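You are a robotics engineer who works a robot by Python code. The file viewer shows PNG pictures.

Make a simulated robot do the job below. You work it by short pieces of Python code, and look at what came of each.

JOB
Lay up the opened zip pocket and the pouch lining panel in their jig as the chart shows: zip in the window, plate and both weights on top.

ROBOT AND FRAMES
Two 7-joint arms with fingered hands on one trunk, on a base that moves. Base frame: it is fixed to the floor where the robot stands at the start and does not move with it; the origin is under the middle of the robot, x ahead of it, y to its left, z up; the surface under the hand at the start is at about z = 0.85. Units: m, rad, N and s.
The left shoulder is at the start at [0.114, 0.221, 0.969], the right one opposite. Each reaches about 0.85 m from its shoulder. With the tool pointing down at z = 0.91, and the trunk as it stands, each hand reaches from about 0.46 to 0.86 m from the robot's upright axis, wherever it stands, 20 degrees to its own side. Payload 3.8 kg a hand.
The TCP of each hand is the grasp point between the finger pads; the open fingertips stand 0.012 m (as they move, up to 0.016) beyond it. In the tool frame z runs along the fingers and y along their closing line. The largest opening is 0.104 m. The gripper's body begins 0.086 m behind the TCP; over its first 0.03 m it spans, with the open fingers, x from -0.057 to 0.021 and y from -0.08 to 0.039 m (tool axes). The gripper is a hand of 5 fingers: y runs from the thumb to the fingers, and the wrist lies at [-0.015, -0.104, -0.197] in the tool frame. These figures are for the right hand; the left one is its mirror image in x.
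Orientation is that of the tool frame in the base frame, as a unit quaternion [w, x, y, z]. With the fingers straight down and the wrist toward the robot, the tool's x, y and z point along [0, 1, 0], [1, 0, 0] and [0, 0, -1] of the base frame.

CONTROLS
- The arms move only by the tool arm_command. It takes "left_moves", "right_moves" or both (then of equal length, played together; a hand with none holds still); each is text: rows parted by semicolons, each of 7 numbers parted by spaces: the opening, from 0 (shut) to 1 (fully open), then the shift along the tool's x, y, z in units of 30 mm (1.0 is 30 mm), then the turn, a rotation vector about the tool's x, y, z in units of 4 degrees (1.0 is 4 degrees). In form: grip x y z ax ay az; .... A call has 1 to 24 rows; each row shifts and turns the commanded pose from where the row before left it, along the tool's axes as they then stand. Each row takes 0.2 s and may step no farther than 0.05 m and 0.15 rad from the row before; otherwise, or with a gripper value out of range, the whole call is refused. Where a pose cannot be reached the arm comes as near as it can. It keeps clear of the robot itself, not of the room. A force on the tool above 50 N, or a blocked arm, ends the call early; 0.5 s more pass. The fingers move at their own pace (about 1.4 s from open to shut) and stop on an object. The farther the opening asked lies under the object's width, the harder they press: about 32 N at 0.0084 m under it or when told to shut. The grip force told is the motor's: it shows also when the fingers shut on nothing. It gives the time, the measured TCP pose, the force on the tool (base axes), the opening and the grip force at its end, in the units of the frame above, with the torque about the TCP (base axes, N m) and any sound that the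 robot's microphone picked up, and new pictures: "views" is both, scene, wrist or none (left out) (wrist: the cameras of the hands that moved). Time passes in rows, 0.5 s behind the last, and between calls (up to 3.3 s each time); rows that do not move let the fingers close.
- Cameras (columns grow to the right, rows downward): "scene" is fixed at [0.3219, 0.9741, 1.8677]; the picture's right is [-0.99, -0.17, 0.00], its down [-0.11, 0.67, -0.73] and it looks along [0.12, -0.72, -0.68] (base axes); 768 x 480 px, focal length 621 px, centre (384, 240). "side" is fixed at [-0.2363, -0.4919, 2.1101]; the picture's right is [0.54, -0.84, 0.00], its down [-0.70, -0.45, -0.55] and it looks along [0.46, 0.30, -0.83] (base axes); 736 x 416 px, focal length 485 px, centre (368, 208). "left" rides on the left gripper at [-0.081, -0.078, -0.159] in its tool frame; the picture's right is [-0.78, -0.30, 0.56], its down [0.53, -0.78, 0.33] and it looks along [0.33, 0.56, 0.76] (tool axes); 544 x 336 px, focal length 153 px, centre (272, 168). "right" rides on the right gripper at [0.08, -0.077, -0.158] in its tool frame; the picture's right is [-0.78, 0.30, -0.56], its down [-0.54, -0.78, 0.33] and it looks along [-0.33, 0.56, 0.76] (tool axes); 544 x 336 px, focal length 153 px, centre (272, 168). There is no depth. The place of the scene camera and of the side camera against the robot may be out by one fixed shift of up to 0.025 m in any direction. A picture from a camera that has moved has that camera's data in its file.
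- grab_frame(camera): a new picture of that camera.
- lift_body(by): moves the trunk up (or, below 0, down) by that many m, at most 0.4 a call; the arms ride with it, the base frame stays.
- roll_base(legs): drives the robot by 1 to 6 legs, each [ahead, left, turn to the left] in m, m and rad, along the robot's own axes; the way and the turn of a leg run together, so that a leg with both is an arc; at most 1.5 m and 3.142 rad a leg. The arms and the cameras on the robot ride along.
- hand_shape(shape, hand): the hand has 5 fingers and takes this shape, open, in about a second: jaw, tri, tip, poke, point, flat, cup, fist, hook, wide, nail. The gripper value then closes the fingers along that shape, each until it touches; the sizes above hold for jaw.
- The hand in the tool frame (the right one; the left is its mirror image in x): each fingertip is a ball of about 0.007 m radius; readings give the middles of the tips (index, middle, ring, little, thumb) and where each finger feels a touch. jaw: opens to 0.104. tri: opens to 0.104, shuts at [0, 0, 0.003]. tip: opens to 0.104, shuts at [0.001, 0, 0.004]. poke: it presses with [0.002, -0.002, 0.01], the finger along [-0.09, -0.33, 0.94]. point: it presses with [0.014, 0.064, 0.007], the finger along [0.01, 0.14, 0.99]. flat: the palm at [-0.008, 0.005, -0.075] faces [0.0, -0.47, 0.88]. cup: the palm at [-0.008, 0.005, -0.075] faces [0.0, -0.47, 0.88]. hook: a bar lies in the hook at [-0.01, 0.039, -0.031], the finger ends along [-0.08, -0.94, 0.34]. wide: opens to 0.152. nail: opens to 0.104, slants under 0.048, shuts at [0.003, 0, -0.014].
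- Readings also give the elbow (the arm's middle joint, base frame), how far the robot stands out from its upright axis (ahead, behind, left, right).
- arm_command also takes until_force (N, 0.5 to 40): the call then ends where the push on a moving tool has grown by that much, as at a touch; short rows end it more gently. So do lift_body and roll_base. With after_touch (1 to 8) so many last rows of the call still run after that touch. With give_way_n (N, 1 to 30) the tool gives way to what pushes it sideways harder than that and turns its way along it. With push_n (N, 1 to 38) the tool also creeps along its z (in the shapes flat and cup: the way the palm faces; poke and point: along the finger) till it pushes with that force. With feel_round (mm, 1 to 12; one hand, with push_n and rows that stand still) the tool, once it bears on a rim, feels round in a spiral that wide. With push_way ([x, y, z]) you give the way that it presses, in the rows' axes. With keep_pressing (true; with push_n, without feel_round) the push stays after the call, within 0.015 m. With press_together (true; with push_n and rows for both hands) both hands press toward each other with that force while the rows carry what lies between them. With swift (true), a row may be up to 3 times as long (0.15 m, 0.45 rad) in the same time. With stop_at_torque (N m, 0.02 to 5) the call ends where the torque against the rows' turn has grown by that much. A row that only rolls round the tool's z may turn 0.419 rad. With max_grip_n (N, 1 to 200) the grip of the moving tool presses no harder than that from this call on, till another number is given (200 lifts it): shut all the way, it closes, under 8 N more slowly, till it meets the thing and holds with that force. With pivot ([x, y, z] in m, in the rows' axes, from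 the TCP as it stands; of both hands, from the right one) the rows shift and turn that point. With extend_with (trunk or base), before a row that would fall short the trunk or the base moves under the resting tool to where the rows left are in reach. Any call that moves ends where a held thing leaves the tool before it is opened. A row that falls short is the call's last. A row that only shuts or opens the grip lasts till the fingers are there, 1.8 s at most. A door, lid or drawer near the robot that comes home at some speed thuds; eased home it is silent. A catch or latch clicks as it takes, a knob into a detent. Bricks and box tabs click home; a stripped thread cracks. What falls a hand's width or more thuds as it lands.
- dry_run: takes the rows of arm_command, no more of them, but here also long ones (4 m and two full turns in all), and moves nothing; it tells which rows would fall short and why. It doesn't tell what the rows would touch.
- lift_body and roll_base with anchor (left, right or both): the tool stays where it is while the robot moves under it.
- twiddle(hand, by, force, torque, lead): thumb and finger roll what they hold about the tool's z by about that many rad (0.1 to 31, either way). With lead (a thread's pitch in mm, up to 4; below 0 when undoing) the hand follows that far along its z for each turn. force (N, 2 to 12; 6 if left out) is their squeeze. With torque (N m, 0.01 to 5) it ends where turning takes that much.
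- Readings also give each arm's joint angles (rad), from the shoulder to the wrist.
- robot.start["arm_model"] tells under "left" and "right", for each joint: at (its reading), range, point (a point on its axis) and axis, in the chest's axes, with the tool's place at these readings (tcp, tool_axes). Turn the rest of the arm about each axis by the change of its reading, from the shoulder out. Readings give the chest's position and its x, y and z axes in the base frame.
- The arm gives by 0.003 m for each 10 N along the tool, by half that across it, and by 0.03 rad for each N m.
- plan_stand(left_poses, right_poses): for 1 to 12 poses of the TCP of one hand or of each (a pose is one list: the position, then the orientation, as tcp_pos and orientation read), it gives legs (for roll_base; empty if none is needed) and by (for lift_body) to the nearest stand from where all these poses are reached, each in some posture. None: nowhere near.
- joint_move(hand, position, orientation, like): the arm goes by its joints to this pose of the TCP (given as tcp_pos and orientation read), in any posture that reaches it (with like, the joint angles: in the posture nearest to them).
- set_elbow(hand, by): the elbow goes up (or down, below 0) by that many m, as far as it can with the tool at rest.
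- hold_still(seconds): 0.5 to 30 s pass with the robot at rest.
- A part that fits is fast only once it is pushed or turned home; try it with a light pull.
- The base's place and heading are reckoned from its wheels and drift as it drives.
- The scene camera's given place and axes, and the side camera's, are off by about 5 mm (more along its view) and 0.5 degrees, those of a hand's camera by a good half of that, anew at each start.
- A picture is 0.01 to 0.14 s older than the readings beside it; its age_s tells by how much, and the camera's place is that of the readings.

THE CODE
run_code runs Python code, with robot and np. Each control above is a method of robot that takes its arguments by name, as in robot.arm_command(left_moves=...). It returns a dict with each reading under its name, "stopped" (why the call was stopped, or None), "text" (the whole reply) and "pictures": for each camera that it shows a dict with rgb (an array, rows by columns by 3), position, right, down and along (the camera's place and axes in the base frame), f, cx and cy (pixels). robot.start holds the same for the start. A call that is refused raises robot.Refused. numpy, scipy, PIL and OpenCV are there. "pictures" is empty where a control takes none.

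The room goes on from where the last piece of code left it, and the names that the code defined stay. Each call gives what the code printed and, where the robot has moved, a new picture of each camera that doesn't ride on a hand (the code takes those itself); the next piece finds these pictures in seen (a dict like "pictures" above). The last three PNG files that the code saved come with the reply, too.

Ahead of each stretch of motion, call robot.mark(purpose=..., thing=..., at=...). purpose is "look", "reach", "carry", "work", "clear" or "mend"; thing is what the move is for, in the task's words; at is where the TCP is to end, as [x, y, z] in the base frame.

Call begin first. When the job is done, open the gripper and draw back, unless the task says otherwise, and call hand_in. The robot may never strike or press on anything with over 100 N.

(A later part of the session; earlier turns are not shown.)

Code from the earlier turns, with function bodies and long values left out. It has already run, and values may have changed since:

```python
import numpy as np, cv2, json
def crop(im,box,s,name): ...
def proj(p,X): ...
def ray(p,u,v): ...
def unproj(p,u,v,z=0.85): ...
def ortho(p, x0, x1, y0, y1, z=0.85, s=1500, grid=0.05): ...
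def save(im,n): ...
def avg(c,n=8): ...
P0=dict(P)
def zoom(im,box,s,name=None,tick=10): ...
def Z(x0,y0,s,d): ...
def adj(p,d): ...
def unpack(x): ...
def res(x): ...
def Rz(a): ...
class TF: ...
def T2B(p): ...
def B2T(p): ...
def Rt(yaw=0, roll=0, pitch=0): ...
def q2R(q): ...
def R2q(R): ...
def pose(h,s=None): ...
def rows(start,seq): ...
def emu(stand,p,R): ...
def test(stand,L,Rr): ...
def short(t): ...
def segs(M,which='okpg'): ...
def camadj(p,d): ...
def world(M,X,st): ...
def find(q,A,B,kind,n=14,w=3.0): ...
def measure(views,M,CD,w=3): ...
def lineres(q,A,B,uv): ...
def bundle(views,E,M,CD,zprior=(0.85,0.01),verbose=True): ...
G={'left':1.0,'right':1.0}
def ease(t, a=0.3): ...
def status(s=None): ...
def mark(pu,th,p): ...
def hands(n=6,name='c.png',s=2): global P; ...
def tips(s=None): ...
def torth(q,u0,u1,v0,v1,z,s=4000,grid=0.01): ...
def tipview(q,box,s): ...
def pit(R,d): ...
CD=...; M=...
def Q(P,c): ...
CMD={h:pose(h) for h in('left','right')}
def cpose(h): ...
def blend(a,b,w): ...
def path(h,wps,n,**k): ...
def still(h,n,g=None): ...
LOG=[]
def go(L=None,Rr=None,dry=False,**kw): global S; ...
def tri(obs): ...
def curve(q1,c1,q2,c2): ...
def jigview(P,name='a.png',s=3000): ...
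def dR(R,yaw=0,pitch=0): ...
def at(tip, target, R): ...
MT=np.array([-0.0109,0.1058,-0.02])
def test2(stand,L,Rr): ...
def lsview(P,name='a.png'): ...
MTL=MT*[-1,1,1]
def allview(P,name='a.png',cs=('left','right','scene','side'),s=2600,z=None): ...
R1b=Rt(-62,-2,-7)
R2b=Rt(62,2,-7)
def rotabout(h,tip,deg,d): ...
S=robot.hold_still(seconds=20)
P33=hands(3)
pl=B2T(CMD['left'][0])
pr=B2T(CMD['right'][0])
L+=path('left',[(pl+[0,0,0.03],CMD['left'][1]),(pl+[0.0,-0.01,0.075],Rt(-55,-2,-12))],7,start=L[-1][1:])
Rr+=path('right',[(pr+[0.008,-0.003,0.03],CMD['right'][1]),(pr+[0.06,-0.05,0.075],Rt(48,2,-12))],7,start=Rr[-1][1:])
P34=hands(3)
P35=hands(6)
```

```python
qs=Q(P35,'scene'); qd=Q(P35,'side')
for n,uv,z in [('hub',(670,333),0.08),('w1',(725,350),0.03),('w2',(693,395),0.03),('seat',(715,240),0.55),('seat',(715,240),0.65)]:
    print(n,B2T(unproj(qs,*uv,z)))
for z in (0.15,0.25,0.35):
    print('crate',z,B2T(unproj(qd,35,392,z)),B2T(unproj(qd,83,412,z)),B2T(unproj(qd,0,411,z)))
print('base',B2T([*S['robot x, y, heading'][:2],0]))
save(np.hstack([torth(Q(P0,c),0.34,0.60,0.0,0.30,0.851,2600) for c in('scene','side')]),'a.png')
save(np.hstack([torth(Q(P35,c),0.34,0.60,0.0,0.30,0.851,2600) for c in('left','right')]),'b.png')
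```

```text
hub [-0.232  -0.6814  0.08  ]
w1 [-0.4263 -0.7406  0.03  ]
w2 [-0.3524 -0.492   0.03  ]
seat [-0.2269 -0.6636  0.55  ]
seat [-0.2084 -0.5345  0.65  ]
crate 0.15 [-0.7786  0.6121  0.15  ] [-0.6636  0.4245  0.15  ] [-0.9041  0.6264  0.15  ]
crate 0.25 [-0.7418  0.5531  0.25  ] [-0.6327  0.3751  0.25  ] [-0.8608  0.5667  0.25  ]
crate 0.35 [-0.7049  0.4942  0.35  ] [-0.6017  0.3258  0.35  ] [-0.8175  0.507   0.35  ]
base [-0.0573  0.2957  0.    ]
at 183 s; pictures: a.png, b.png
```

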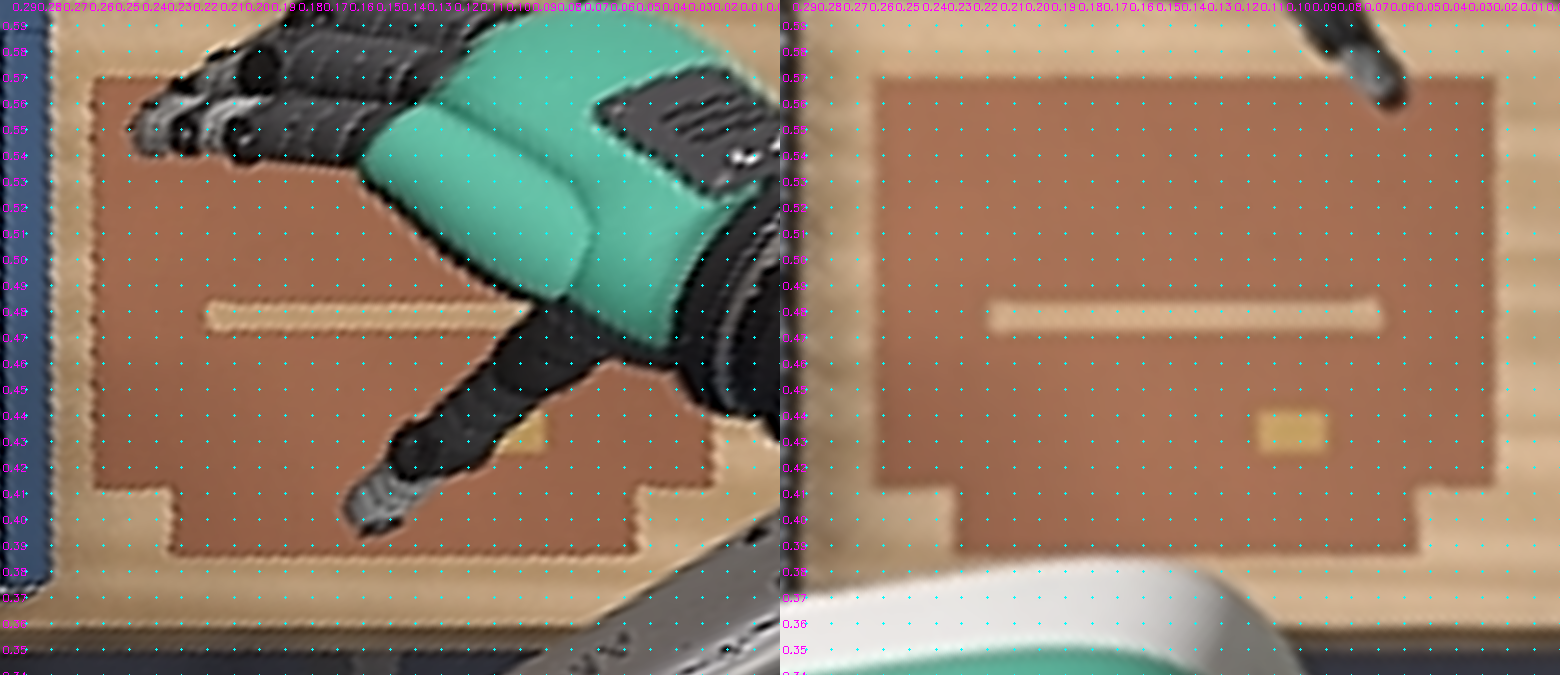

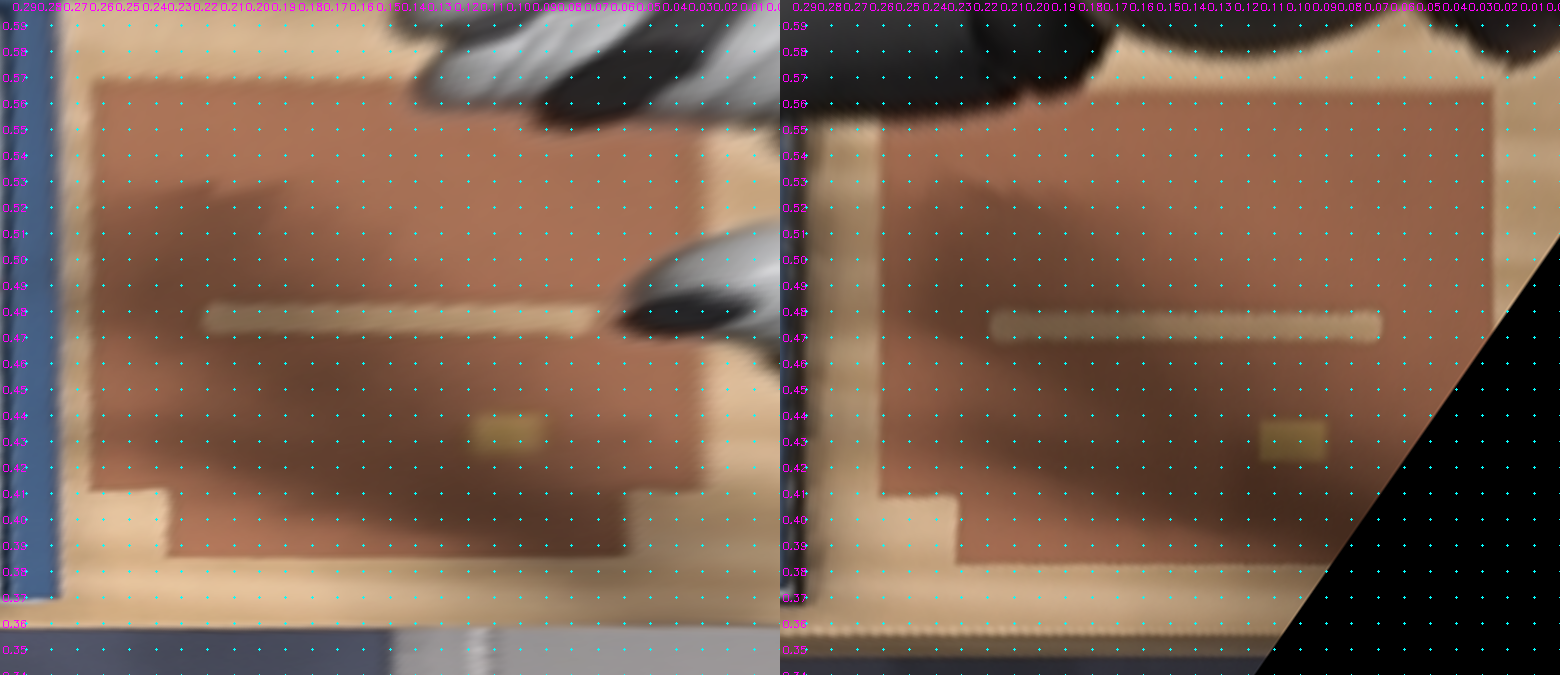

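```python
zoom(P35['side']['rgb'],(0,340,160,416),9,'a.png')
res=[]
for k,v in list(globals().items()):
    if k.startswith('P') and k[1:].isdigit() and isinstance(v,dict):
        for c in('left','right','scene'):
            if c in v:
                im=v[c]['rgb'].astype(int)
                m=(im[...,2]>130)&(im[...,2]-im[...,0]>100)&(im[...,2]-im[...,1]>60)
                if m.sum()>3: res.append((k,c,int(m.sum()),np.argwhere(m).mean(0).round()))
print(res)
print(robot.start.keys())
print(robot.start['text'][:1500])
```

```text
[]
dict_keys(['stopped', 'text', 'clock', 'left_tcp_pos', 'left_orientation', 'left_force', 'left_ft_torque', 'left_gripper_width', 'left_grasp_force', 'left_shape', 'left_fingertips', 'left_joint angles', 'left_elbow', 'right_tcp_pos', 'right_orientation', 'right_force', 'right_ft_torque', 'right_gripper_width', 'right_grasp_force', 'right_shape', 'right_fingertips', 'right_joint angles', 'right_elbow', 'trunk travel left (down, up)', 'robot x, y, heading', 'stands out', 'chest position', 'chest axes', 'pictures', 'arm_model'])
clock: 0.0
left_tcp_pos: [0.4671, 0.2714, 1.1198]
left_orientation: [0.0, 0.707, 0.707, 0.0]
left_force: [-0.4, -0.1, 0.0]
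left_ft_torque: [-0.02, 0.0, -0.01]
left_gripper_width: 0.1034
left_grasp_force: 0.1
left_shape: jaw
left_fingertips: [[-0.0057, 0.0582, 0.0024], [0.0107, 0.0598, 0.0043], [0.0276, 0.0605, 0.0004], [0.0429, 0.0571, -0.0194], [0.0004, -0.0583, 0.0009]]
left_joint angles: [2.424, 1.051, -0.991, 1.806, 1.588, -2.011, 0.735]
left_elbow: [0.2552, 0.4629, 1.0603]
right_tcp_pos: [0.4593, -0.1918, 1.1121]
right_orientation: [0.0, 0.707, 0.707, 0.001]
right_force: [0.0, -0.2, 0.4]
right_ft_torque: [-0.01, 0.0, 0.02]
right_gripper_width: 0.1034
right_grasp_force: 0.1
right_shape: jaw
right_fingertips: [[0.0055, 0.0577, 0.0034], [-0.0106, 0.0591, 0.0039], [-0.0282, 0.0595, -0.0009], [-0.044, 0.0576, -0.0178], [-0.0002, -0.0592, 0.002]]
right_joint angles: [2.452, 0.895, -1.026, 1.873, -1.527, 2.011, -2.178]
right_elbow: [0.2833, -0.4325, 1.0828]
trunk travel left (down, up): [-0.075, 0.381]
robot x, y, heading: [0.0052, -0.0012, -0.001]
stands out: [0.543, 0.316, 0.538, 0.51]
chest position: [0.077, 0.0004, 0.9834]
chest axes: [[0.9295, 0.0, -0.3689], [0.0, 1.0, 0.0], [0.3689, 0.0, 0.9295]]
at 183 s; pictures: a.png
```

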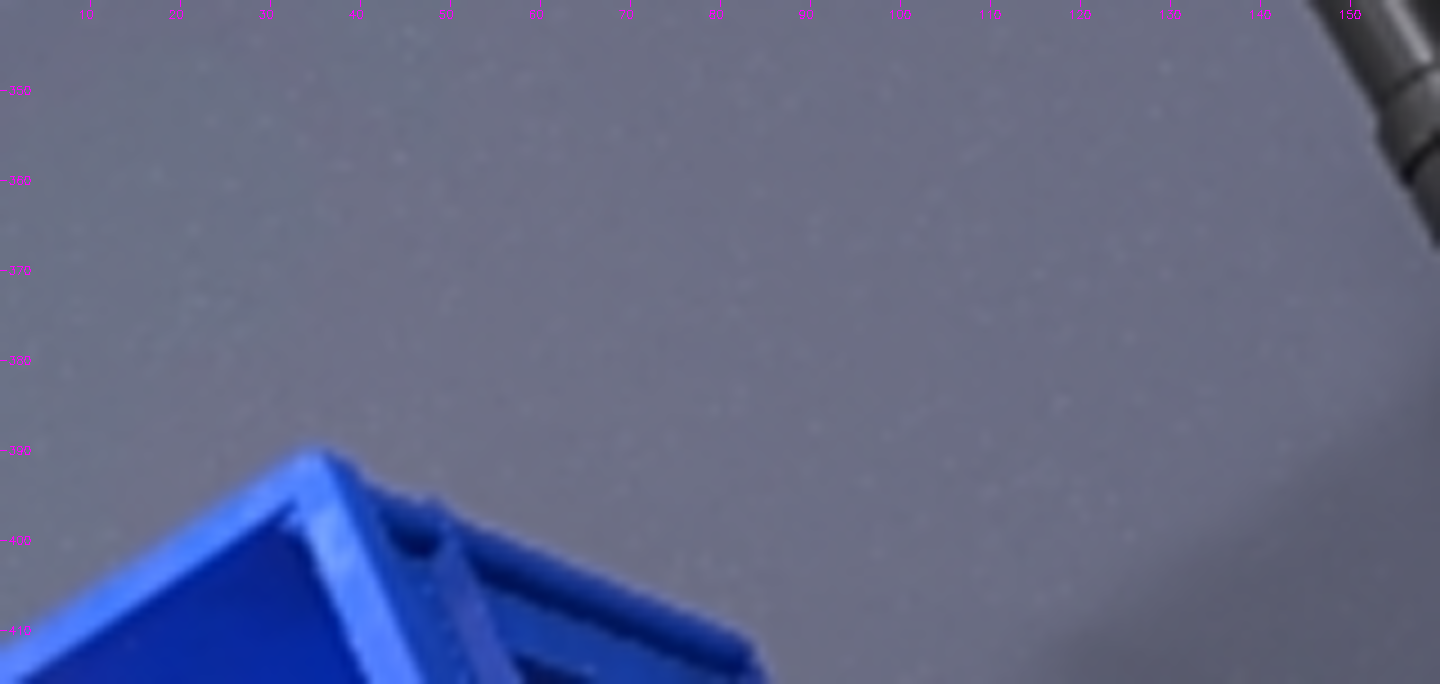

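```python
b=B2T(unproj(qd,84,411,0.0)); print('bottom',b)
for z in (0.2,0.3,0.4,0.45,0.5):
    a=B2T(unproj(qd,35,390,z)); e=B2T(unproj(qd,47,416,z)); f=B2T(unproj(qd,0,411,z))
    print(z,a,'front dir',(e-a)/np.linalg.norm(e-a),'side dir',(f-a)/np.linalg.norm(f-a))
# direction to the nadir in the picture
X=T2B([b[0],b[1],0]); print([proj(qd,X+np.array([0,0,h])).round(1) for h in(0,.1,.2,.3,.4,.5)])
```

```text
bottom [-0.7054  0.4996  0.    ]
0.2 [-0.7577  0.5899  0.2   ] front dir [ 0.0222 -0.9998  0.    ] side dir [-0.9986  0.0532  0.    ]
0.3 [-0.721   0.5306  0.3   ] front dir [ 0.0222 -0.9998  0.    ] side dir [-0.9986  0.0532  0.    ]
0.4 [-0.6843  0.4712  0.4   ] front dir [ 0.0222 -0.9998  0.    ] side dir [-0.9986  0.0532  0.    ]
0.45 [-0.666   0.4415  0.45  ] front dir [ 0.0222 -0.9998  0.    ] side dir [-0.9986  0.0532 -0.    ]
0.5 [-0.6476  0.4119  0.5   ] front dir [ 0.0222 -0.9998  0.    ] side dir [-0.9986  0.0532  0.    ]
[array([ 84., 411.]), array([ 71.4, 405.9]), array([ 57.6, 400.3]), array([ 42.5, 394.1]), array([ 25.8, 387.3]), array([  7.3, 379.8])]
at 183 s; pictures: none, as the robot has not moved
```

```python
RL=Rt(-14,0,-40); RR=Rt(14,0,-40)
vL,vR=0.2142,0.0742
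def both(u,dv,z,pi=-40): return ([u,vL+dv,z],Rt(-14,0,pi)),([u,vR+dv,z],Rt(14,0,pi))
W=[both(0.36,0,0.90),both(0.368,0,0.82),both(0.31,0,0.82),both(0.346,0,0.856),both(0.43,0,1.05),both(0.52,0.289,1.06),both(0.54,0.289,1.02),both(0.409,0.289,0.883),both(0.35,0.289,0.883)]
for su in(-0.24,-0.25,-0.26,-0.27):
    print(su,test2((su,0.2957,0),[w[0] for w in W],[w[1] for w in W]))
print(LOG[-1].keys())
for s in LOG[::-1]:
    if s['right_shape']=='tri': print(s['clock'],s['right_gripper_width'],s['right_fingertips'])
```

```text
-0.24 every row is in reach
-0.25 every row is in reach
-0.26 every row is in reach
-0.27 every row is in reach
dict_keys(['stopped', 'text', 'clock', 'left_tcp_pos', 'left_orientation', 'left_force', 'left_ft_torque', 'left_gripper_width', 'left_grasp_force', 'left_shape', 'left_fingertips', 'left_joint angles', 'left_elbow', 'right_tcp_pos', 'right_orientation', 'right_force', 'right_ft_torque', 'right_gripper_width', 'right_grasp_force', 'right_shape', 'right_fingertips', 'right_joint angles', 'right_elbow', "left joints allow a turn about the tool's z of", "right joints allow a turn about the tool's z of", 'trunk travel left (down, up)', 'robot x, y, heading', 'stands out', 'chest position', 'chest axes', 'pictures'])
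74.9 0.1033 [[0.0091, 0.0582, 0.0029], [-0.0087, 0.0589, 0.0031], [-0.0253, -0.0076, -0.0551], [-0.0361, -0.0078, -0.0614], [0.0005, -0.0601, 0.0011]]
70.9 0.0972 [[0.0091, 0.0582, 0.0029], [-0.009, 0.0623, 0.0038], [-0.0253, -0.0076, -0.0551], [-0.0361, -0.0078, -0.0614], [0.0016, -0.059, 0.0009]]
68.0 0.0523 [[0.0091, 0.0332, 0.0034], [-0.0072, 0.0326, 0.0042], [-0.0253, -0.0076, -0.0551], [-0.0361, -0.0078, -0.0614], [0.0001, -0.0341, 0.003]]
66.5 0.0504 [[0.0091, 0.0332, 0.0034], [-0.0085, 0.0341, 0.0044], [-0.0253, -0.0076, -0.0551], [-0.0361, -0.0078, -0.0614], [0.0001, -0.0341, 0.003]]
64.3 0.0849 [[0.0092, 0.0493, 0.0045], [-0.0087, 0.0494, 0.0036], [-0.0253, -0.0076, -0.0551], [-0.0366, -0.0094, -0.0613], [0.0006, -0.051, 0.0033]]
61.3 0.0741 [[0.0075, 0.0389, 0.005], [-0.0092, 0.043, 0.0041], [-0.0251, -0.0071, -0.0593], [-0.0358, -0.0085, -0.0655], [0.0011, -0.0379, 0.0039]]
54.4 0.0001 [[0.0089, 0.0007, 0.0032], [-0.0082, 0.0011, 0.003], [-0.0249, -0.0039, -0.0661], [-0.0373, -0.0055, -0.0712], [-0.0002, -0.0105, 0.0034]]
52.4 0.0001 [[0.0089, 0.0007, 0.0032], [-0.0082, 0.0011, 0.003], [-0.0249, -0.0039, -0.0661], [-0.0373, -0.0055, -0.0712], [-0.0002, -0.0105, 0.0034]]
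49.2 0.0001 [[0.01, 0.0013, 0.0031], [-0.0088, 0.0017, 0.0046], [-0.0249, -0.0039, -0.0661], [-0.0373, -0.0055, -0.0712], [0.0005, -0.011, 0.0033]]
42.0 0.0633 [[0.0086, 0.0351, 0.0038], [-0.0092, 0.0425, 0.0034], [-0.0243, -0.0071, -0.0548], [-0.0364, -0.0079, -0.0618], [0.0006, -0.0394, 0.0026]]
40.7 0.0846 [[0.0093, 0.0485, 0.0035], [-0.0082, 0.0491, 0.0047], [-0.0243, -0.0071, -0.0548], [-0.0364, -0.0079, -0.0618], [0.0, -0.0503, 0.0025]]
39.0 0.0872 [[0.0085, 0.0484, 0.006], [-0.0087, 0.0489, 0.0043], [-0.0243, -0.0071, -0.0548], [-0.0363, -0.0077, -0.0611], [0.0, -0.049, 0.0024]]
at 183 s; pictures: scene, side
```

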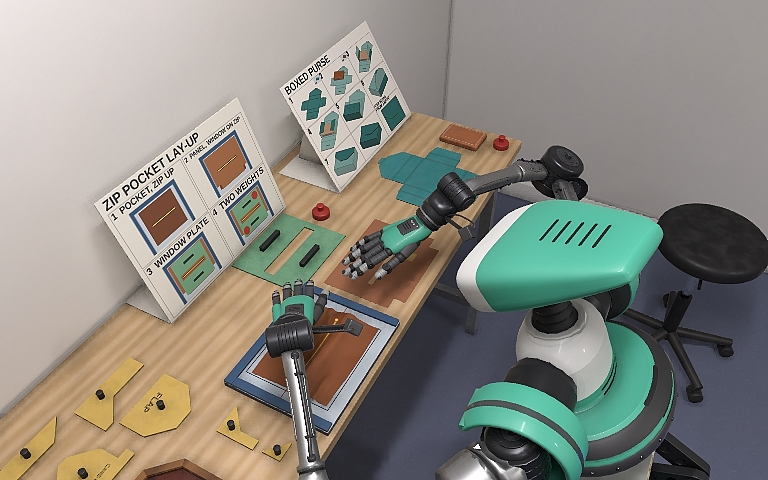

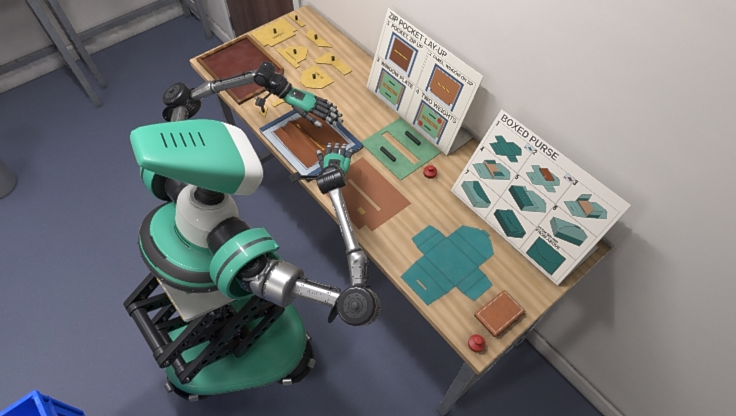

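```python
mark('reach','pouch lining panel',[0.37,0.144,0.92])
S=robot.roll_base(legs=[[-0.19,0,0]]); LOG.append(S)
for h in('left','right'): CMD[h]=pose(h)
status(); print(S['robot x, y, heading'],B2T([*S['robot x, y, heading'][:2],0]),S['stands out'])
```

```text
t 185.1 stopped: None
left tcp [0.2988 0.4355 0.9091] ypr [-54.9  -2.1 -11.8] F [ 0.2213 -0.0321 -0.1   ] T [-0.0253 -0.0189  0.    ] w 0.0959 gf 0.1
   index [0.342  0.3571 0.9545] thumb [0.2947 0.3754 0.9681] tool [-0.0113  0.0963 -0.0259] [-0.04    0.0576 -0.0468] q [1.682, 1.103, -0.932, 1.99, 1.737, -1.138, -0.089]
right tcp [0.2267 0.2276 0.9078] ypr [ 48.5   1.9 -12. ] F [0.1911 0.6953 1.7   ] T [-0.0063 -0.0126  0.02  ] w 0.0 gf 0.1
   index [0.2782 0.3012 0.952 ] thumb [0.2272 0.2874 0.9673] tool [ 0.0116  0.0964 -0.0243] [ 0.0412  0.0563 -0.0475] q [1.99, 1.157, -1.225, 2.325, -1.587, 1.028, -2.714]
[-0.142, 0.362, -0.312] [-0.2486  0.299   0.    ] [0.644, 0.355, 0.548, 0.545]
at 185 s; pictures: scene, side
```

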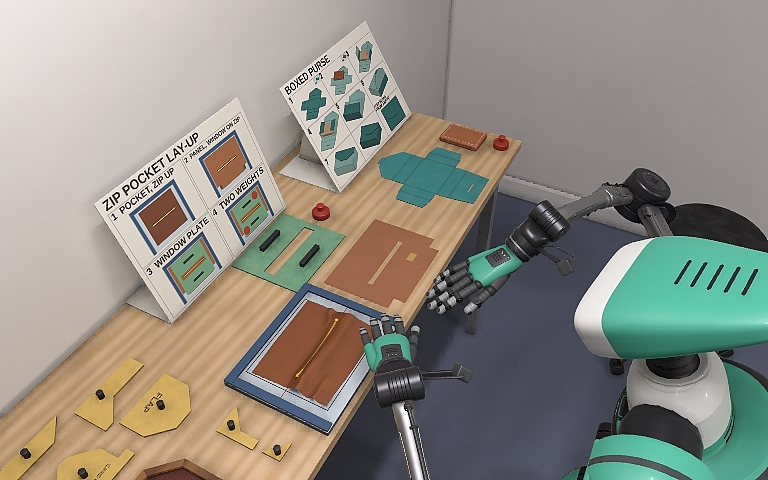

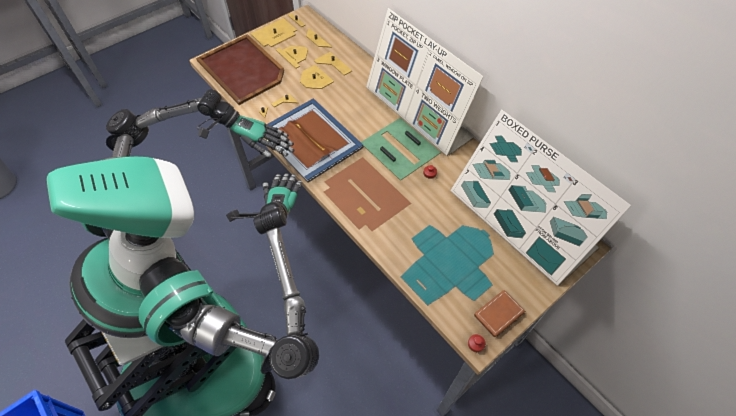

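```python
P36=hands(8)
print(M); print(CD)
allview(P36)
```

```text
{'th': np.float64(-0.31975535354566276), 'zt': np.float64(0.8502058736929183), 'hj': np.float64(0.011895038492305596), 'hg': 0.002, 'oF': np.float64(0.5740377271295379), 'oN': np.float64(0.3929753198738108), 'oL': np.float64(0.5361016577342514), 'oR': np.float64(0.3301373671385201), 'oM': np.float64(0.4834098518565483), 'kF': np.float64(0.7844322138522123), 'kL': np.float64(0.5597421623560223), 'kR': np.float64(0.3560974292111781), 'pF': np.float64(0.5711087517928668), 'pN': np.float64(0.3861279046541384), 'pL': np.float64(0.26355272095654625), 'pR': np.float64(0.024776505027024682), 'pn': 0.4149, 'pl': 0.2333, 'pr': 0.0512, 'wF': 0.49, 'wN': 0.479, 'gN': np.float64(0.6028460204071423), 'gL': np.float64(0.31603595891167086), 'gR': np.float64(0.11158772803018573), 'dx': np.float64(-0.0006623201479091482), 'dy': np.float64(0.000583017835617501), 'dth': np.float64(0.003207763341233045)}
{'scene': array([-0.0099,  0.0019,  0.0186, -0.0096, -0.0029,  0.0062]), 'side': array([ 0.0025, -0.0002,  0.0171, -0.0019,  0.0031,  0.006 ]), 'left': array([ 0.0025, -0.0023,  0.0024,  0.0047, -0.0005,  0.0033]), 'right': array([-0.0002,  0.0001, -0.0098, -0.0003,  0.0027, -0.0009])}
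at 185 s; pictures: c.png, a.png
```

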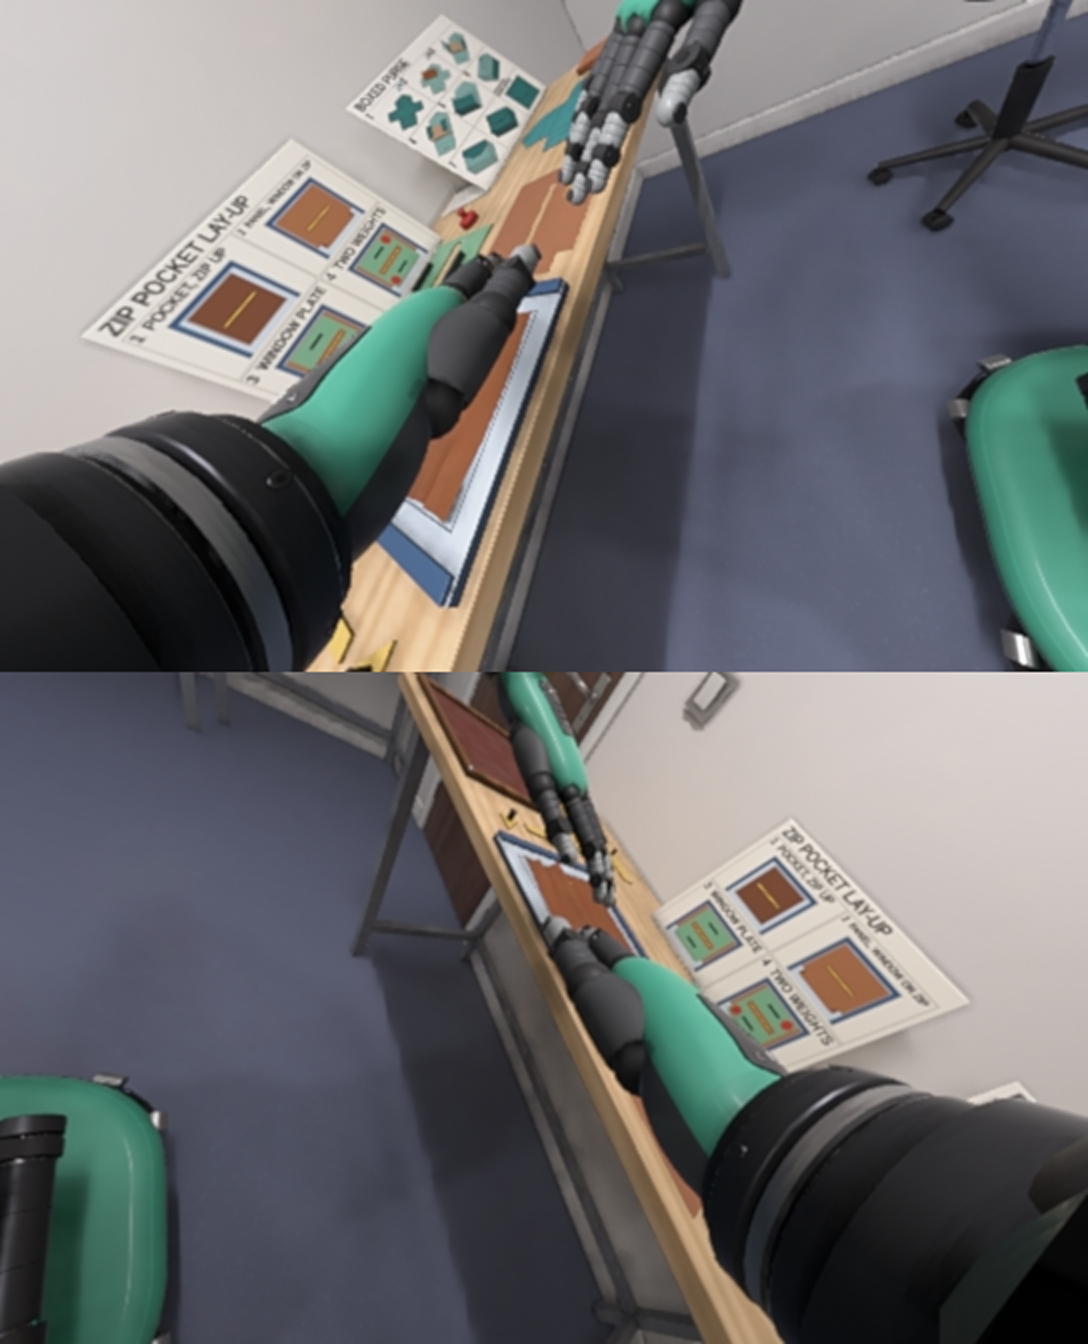

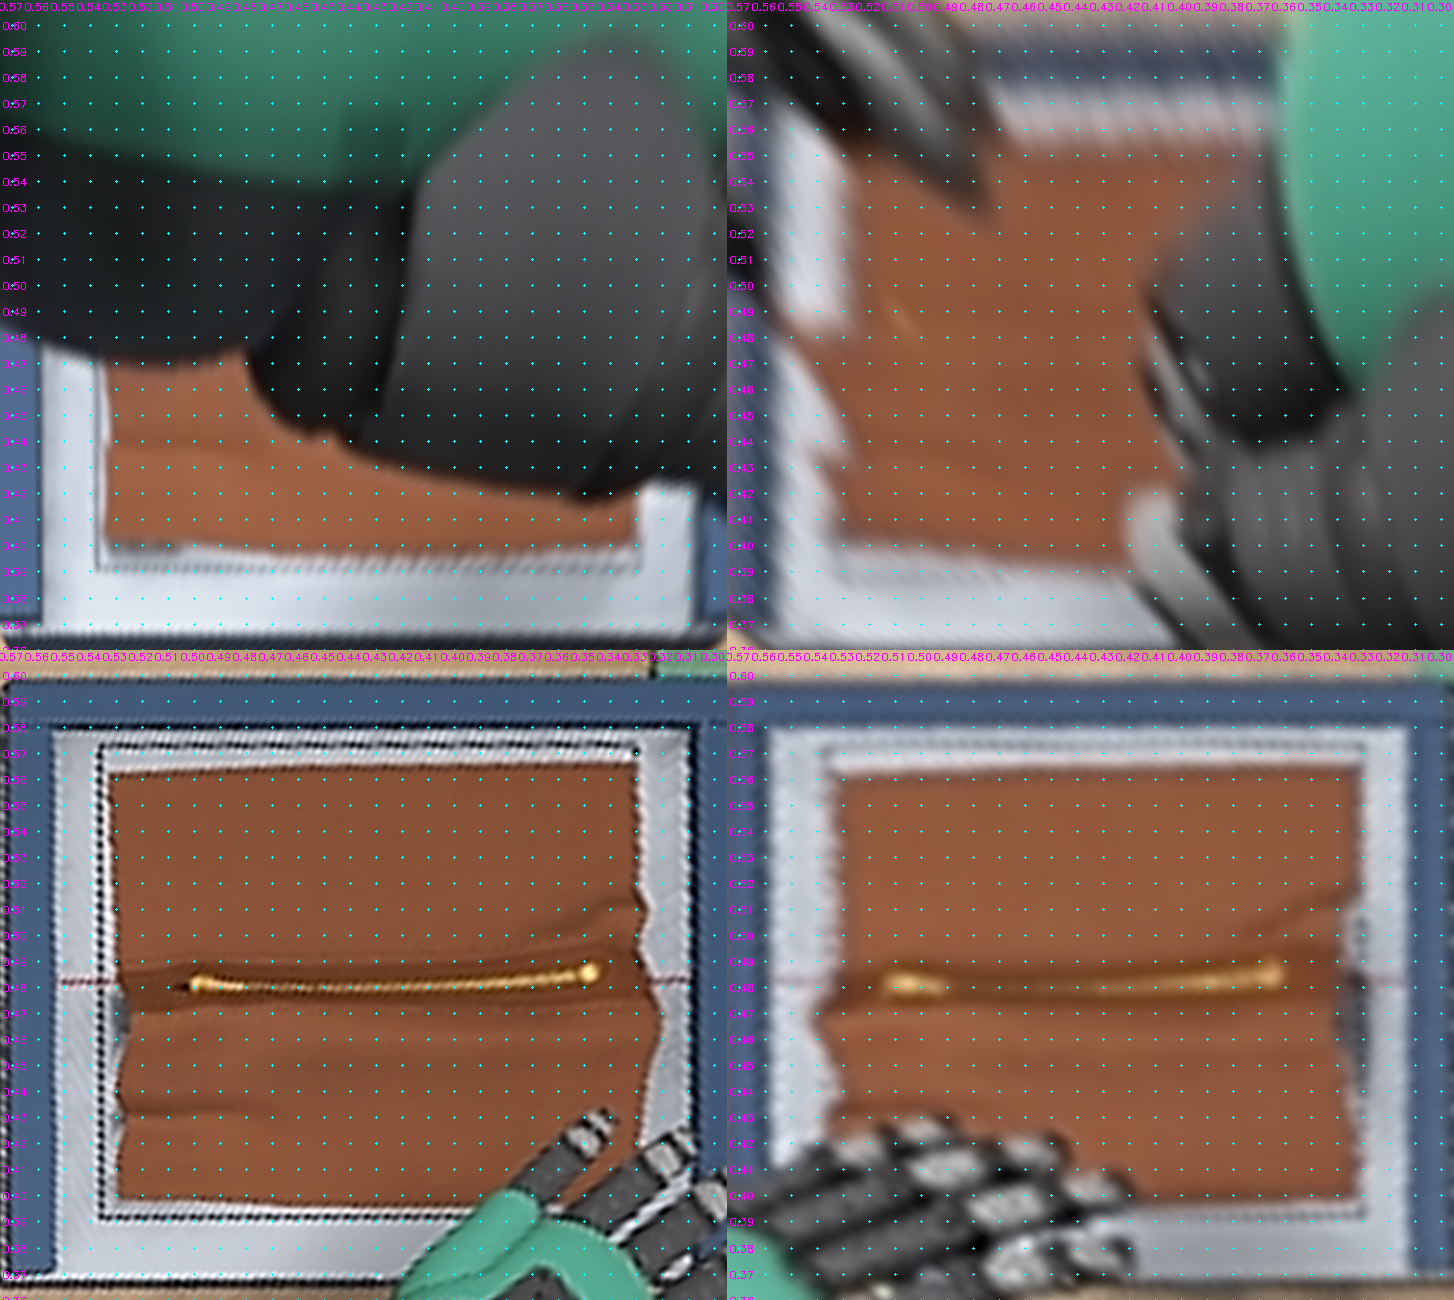

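```python
PI=-38
RL=Rt(-14,0,PI); RR=Rt(14,0,PI)
CAM={'left':np.array([-0.081,-0.078,-0.159]),'right':np.array([0.08,-0.077,-0.158])}
def gap(L,Rr): return min(np.linalg.norm(a[1]+a[2]@CAM['left']-b[1]-b[2]@CAM['right']) for a,b in zip(L,Rr))
g1=0.88; half=lambda g:(0.0156+0.1024*g)/2
FT=lambda g:np.array([0,half(g),0.004]); TH=lambda g:np.array([0,-half(g),0.003])
hl=at(FT(g1),[0.408,0.210,0.875],RL); hr=at(FT(g1),[0.408,0.078,0.875],RR); print(hl,hr)
mark('reach','pouch lining panel',(hl+hr)/2)
for h in('left','right'):
    S=robot.hand_shape(shape='tri',hand=h); G[h]=1.0
for h in('left','right'): CMD[h]=pose(h)
L=path('left',[([0.325,0.27,0.885],Rt(-24,0,-32)),(hl,RL)],12,g=g1,gspan=(0.3,1))
Rr=path('right',[([0.315,0.10,0.885],Rt(22,0,-32)),(hr,RR)],12,g=g1,gspan=(0.3,1))
print('gap',gap(L,Rr))
for (g,p,R) in L[5:]: print(B2T(p+R@FT(g)),B2T(p+R@TH(g)))
go(L,Rr,dry=True)
```

```text
[0.3652 0.2207 0.8456] [0.3652 0.0673 0.8456]
gap 0.07390750965737587
[0.3555 0.2851 0.9179] [0.2692 0.3421 0.8687]
[0.3639 0.2649 0.9145] [0.2767 0.3116 0.86  ]
[0.3724 0.2453 0.9097] [0.2854 0.2823 0.8505]
[0.3856 0.2285 0.898 ] [0.2998 0.2584 0.8358]
[0.3981 0.2179 0.8859] [0.3139 0.2426 0.8219]
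[0.4058 0.2119 0.8779] [0.3231 0.2334 0.8132]
[0.408 0.21  0.875] [0.3266 0.2303 0.8107]
left max step 0.0284
right max step 0.0267
every row is in reach
at 187 s; pictures: scene, side
```

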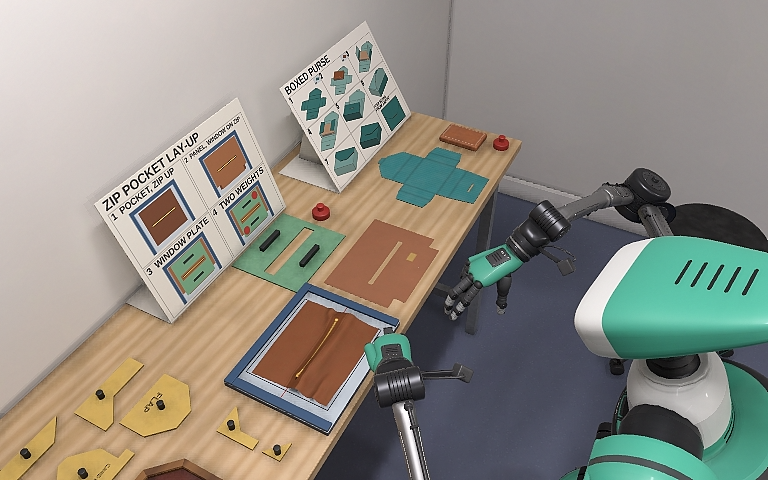

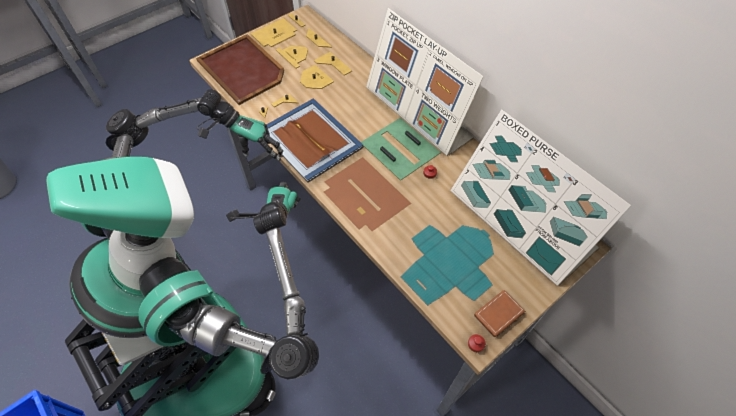

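```python
go(L,Rr)
P37=hands(6)
save(np.vstack([np.hstack([torth(Q(P37,c),0.33,0.60,0.0,0.34,0.851,2200) for c in cs]) for cs in(('left','right'),('scene','side'))]),'a.png')
```

```text
t 189.8 stopped: None
left tcp [0.3658 0.2209 0.8442] ypr [-14.1  -0.1 -38.2] F [-0.0333 -0.8538  0.2   ] T [-0.0221  0.0032  0.02  ] w 0.0916 gf 0.1
   index [0.406  0.2007 0.873 ] thumb [0.3259 0.2303 0.8083] tool [-0.0098  0.0523  0.0045] [-0.0006 -0.0544  0.0029] q [1.574, 0.391, -1.337, 1.99, 0.037, -1.349, 1.285]
right tcp [0.3644 0.0666 0.846 ] ypr [ 14.    0.  -38.1] F [-0.1276 -0.569  -0.5   ] T [-0.0158  0.0158  0.02  ] w 0.0902 gf 0.0
   index [0.4056 0.0855 0.8758] thumb [0.3246 0.0567 0.8105] tool [0.0083 0.0534 0.004 ] [ 0.     -0.0542  0.0026] q [1.621, 1.484, -1.349, 2.274, -2.838, 0.576, -1.871]
  > left joints allow a turn about the tool's z of: [4.189, -1.047]
  > right joints allow a turn about the tool's z of: [0.0, -0.175]
at 190 s; pictures: scene, side, c.png, a.png
```

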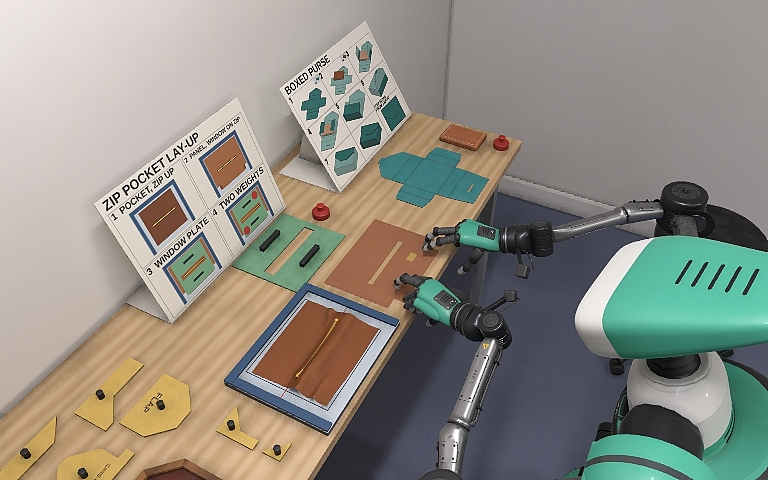

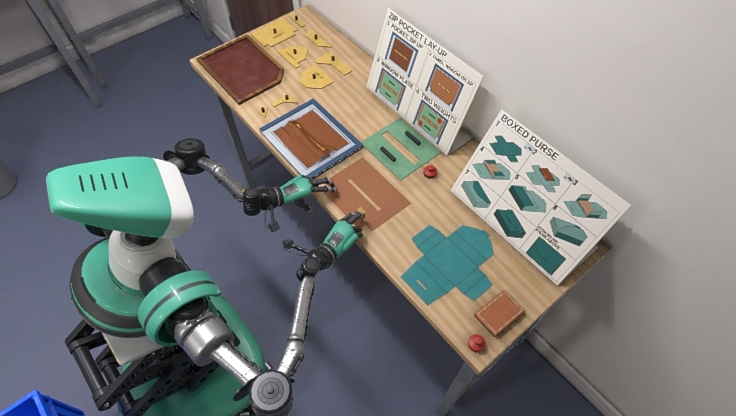

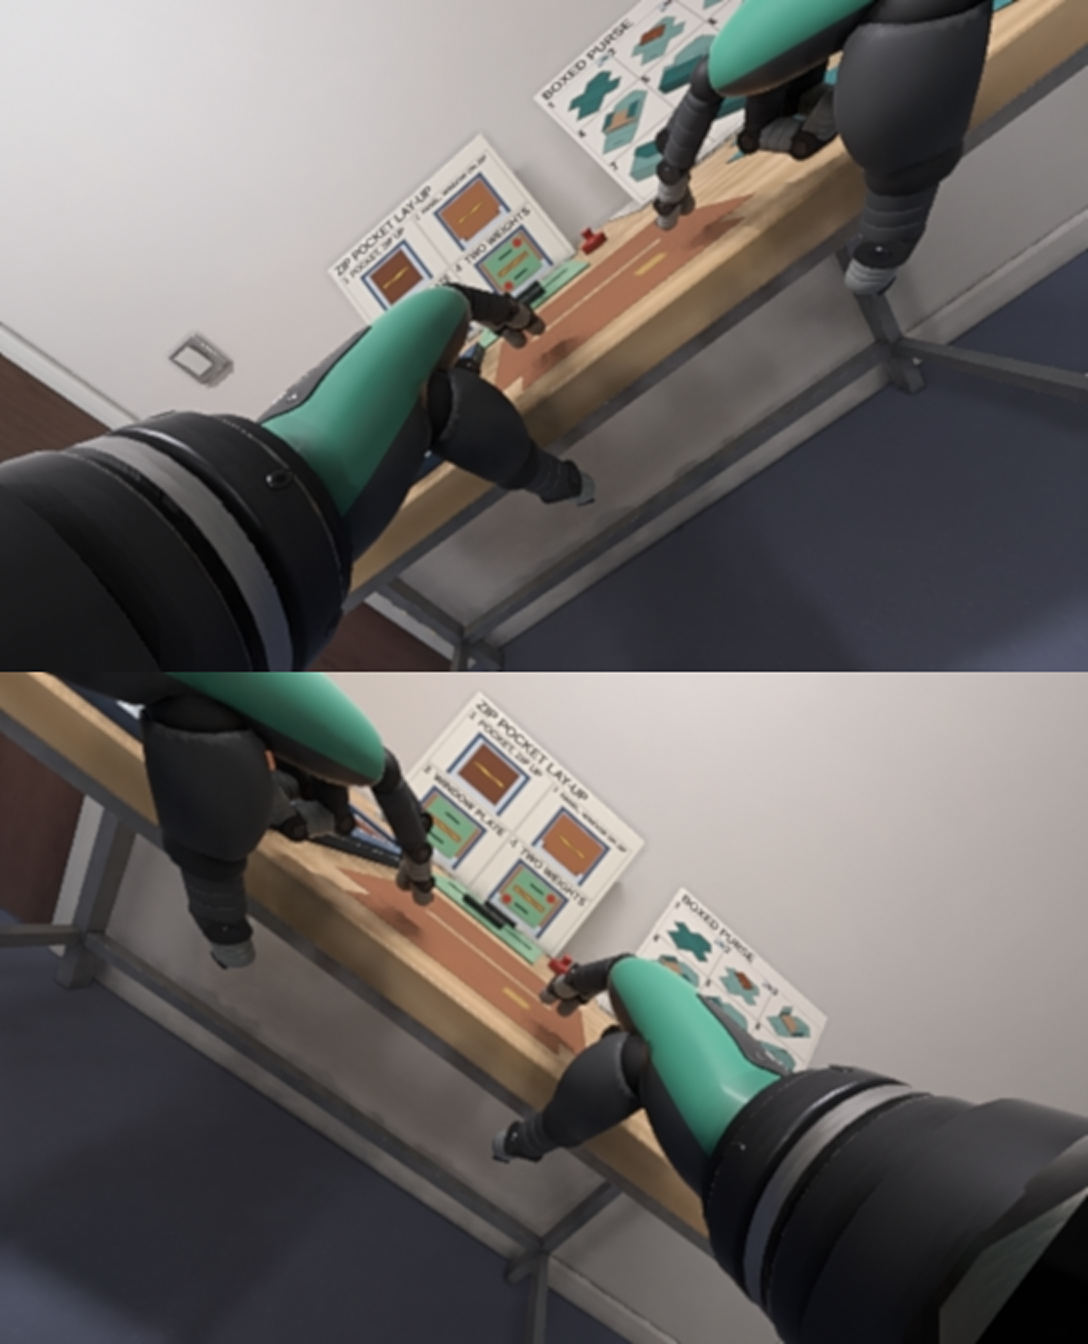

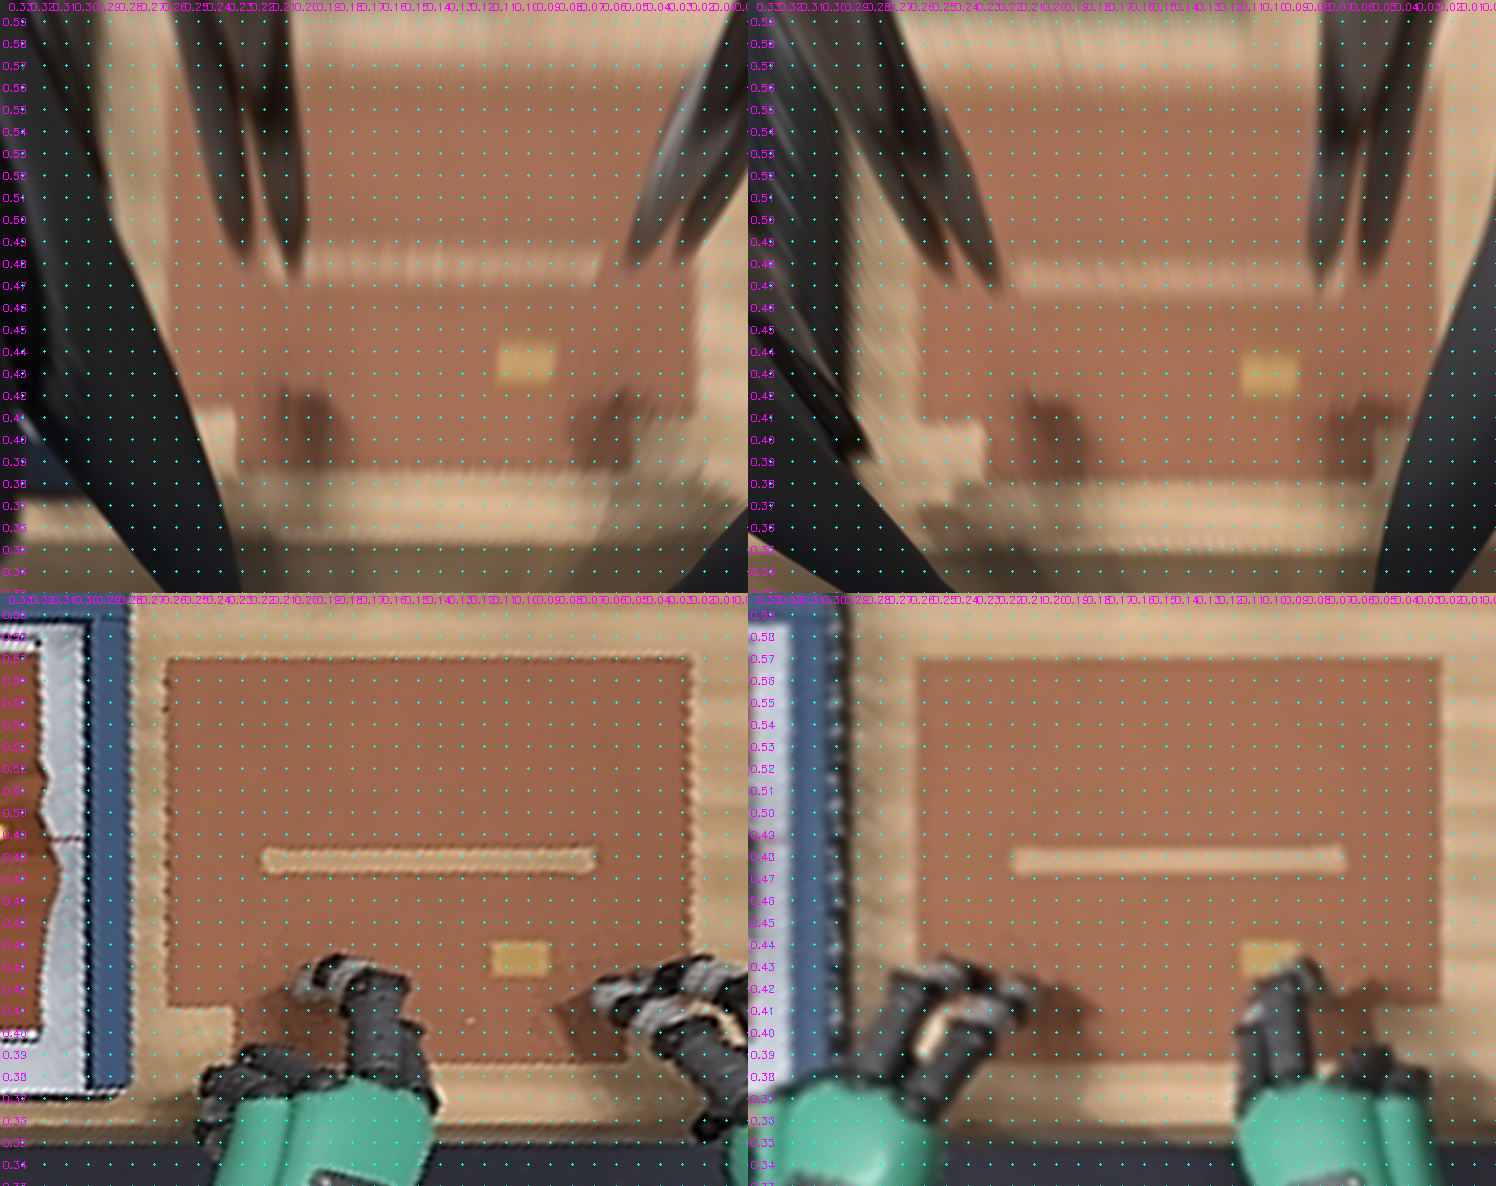

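```python
def tipsview(P,name='a.png',s=9,r=28):
    rowsI=[]
    for c in('scene','side'):
        q=Q(P,c); I=[]
        for h in('left','right'):
            p,R=pose(h); ft=np.array(S[h+'_fingertips']); X=p+ft@R.T
            uv=proj(q,X); c0=proj(q,p).astype(int); box=(c0[0]-r,c0[1]-r,c0[0]+r,c0[1]+r)
            im=zoom(q['rgb'],box,s,tick=0)
            for x,k in zip(X,uv):
                rad=0.007*q['f']/((x-q['position'])@q['along'])*s
                cv2.circle(im,(int((k[0]-box[0])*s),int((k[1]-box[1])*s)),int(rad),(255,255,0),1)
            I.append(im)
        rowsI.append(np.hstack(I))
    save(np.vstack(rowsI),name)
tipsview(P37,r=36)
print([j['range'] for j in robot.start['arm_model']['right']['joints']] if 'joints' in robot.start['arm_model']['right'] else robot.start['arm_model']['right'])
W=[both(0.372,0,0.828,PI),both(0.315,0,0.828,PI),both(0.363,0,0.851,PI),both(0.346,0,0.856,PI),both(0.43,0,1.05,PI),both(0.52,0.289,1.06,PI),both(0.54,0.289,1.02,PI),both(0.409,0.289,0.883,PI),both(0.35,0.289,0.883,PI)]
print(short(robot.dry_run(left_moves=rows(pose('left'),[(0.5,T2B(w[0][0]),w[0][1]) for w in W]),right_moves=rows(pose('right'),[(0.5,T2B(w[1][0]),w[1][1]) for w in W]))['text']))
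```

```text
{'at': [2.45219, 0.89466, -1.02695, 1.87239, -1.52681, 2.00992, -2.17869], 'range': [[-1.15192, 2.96706], [-0.40143, 2.56563], [-2.56563, 2.56563], [0.03491, 2.51327], [-2.86234, 2.86234], [-2.00713, 2.00713], [-3.00197, 3.00197]], 'point': [[0.0396, -0.1521, 0.0002], [0.0396, -0.2211, 0.0001], [0.0744, -0.2895, 0.0425], [0.1565, -0.4331, 0.1662], [0.1581, -0.3724, 0.2568], [0.137, -0.2067, 0.4045], [0.184, -0.2067, 0.3759]], 'axis': [[0.0, -1.0, 0.0], [0.7719, 0.0, -0.6358], [0.3979, -0.78, 0.483], [-0.9171, -0.3238, 0.2326], [-0.0943, 0.743, 0.6626], [-0.4272, 0.571, -0.7011], [0.854, 0.0001, -0.5203]], 'slides': [False, False, False, False, False, False, False], 'tcp': [0.3069, -0.1917, 0.2597], 'tool_axes': [[-0.0002, 1.0, -0.0001], [0.9295, 0.0002, 0.3689], [0.3689, 0.0, -0.9295]]}
every row is in reach
at 190 s; pictures: scene, side, a.png
```

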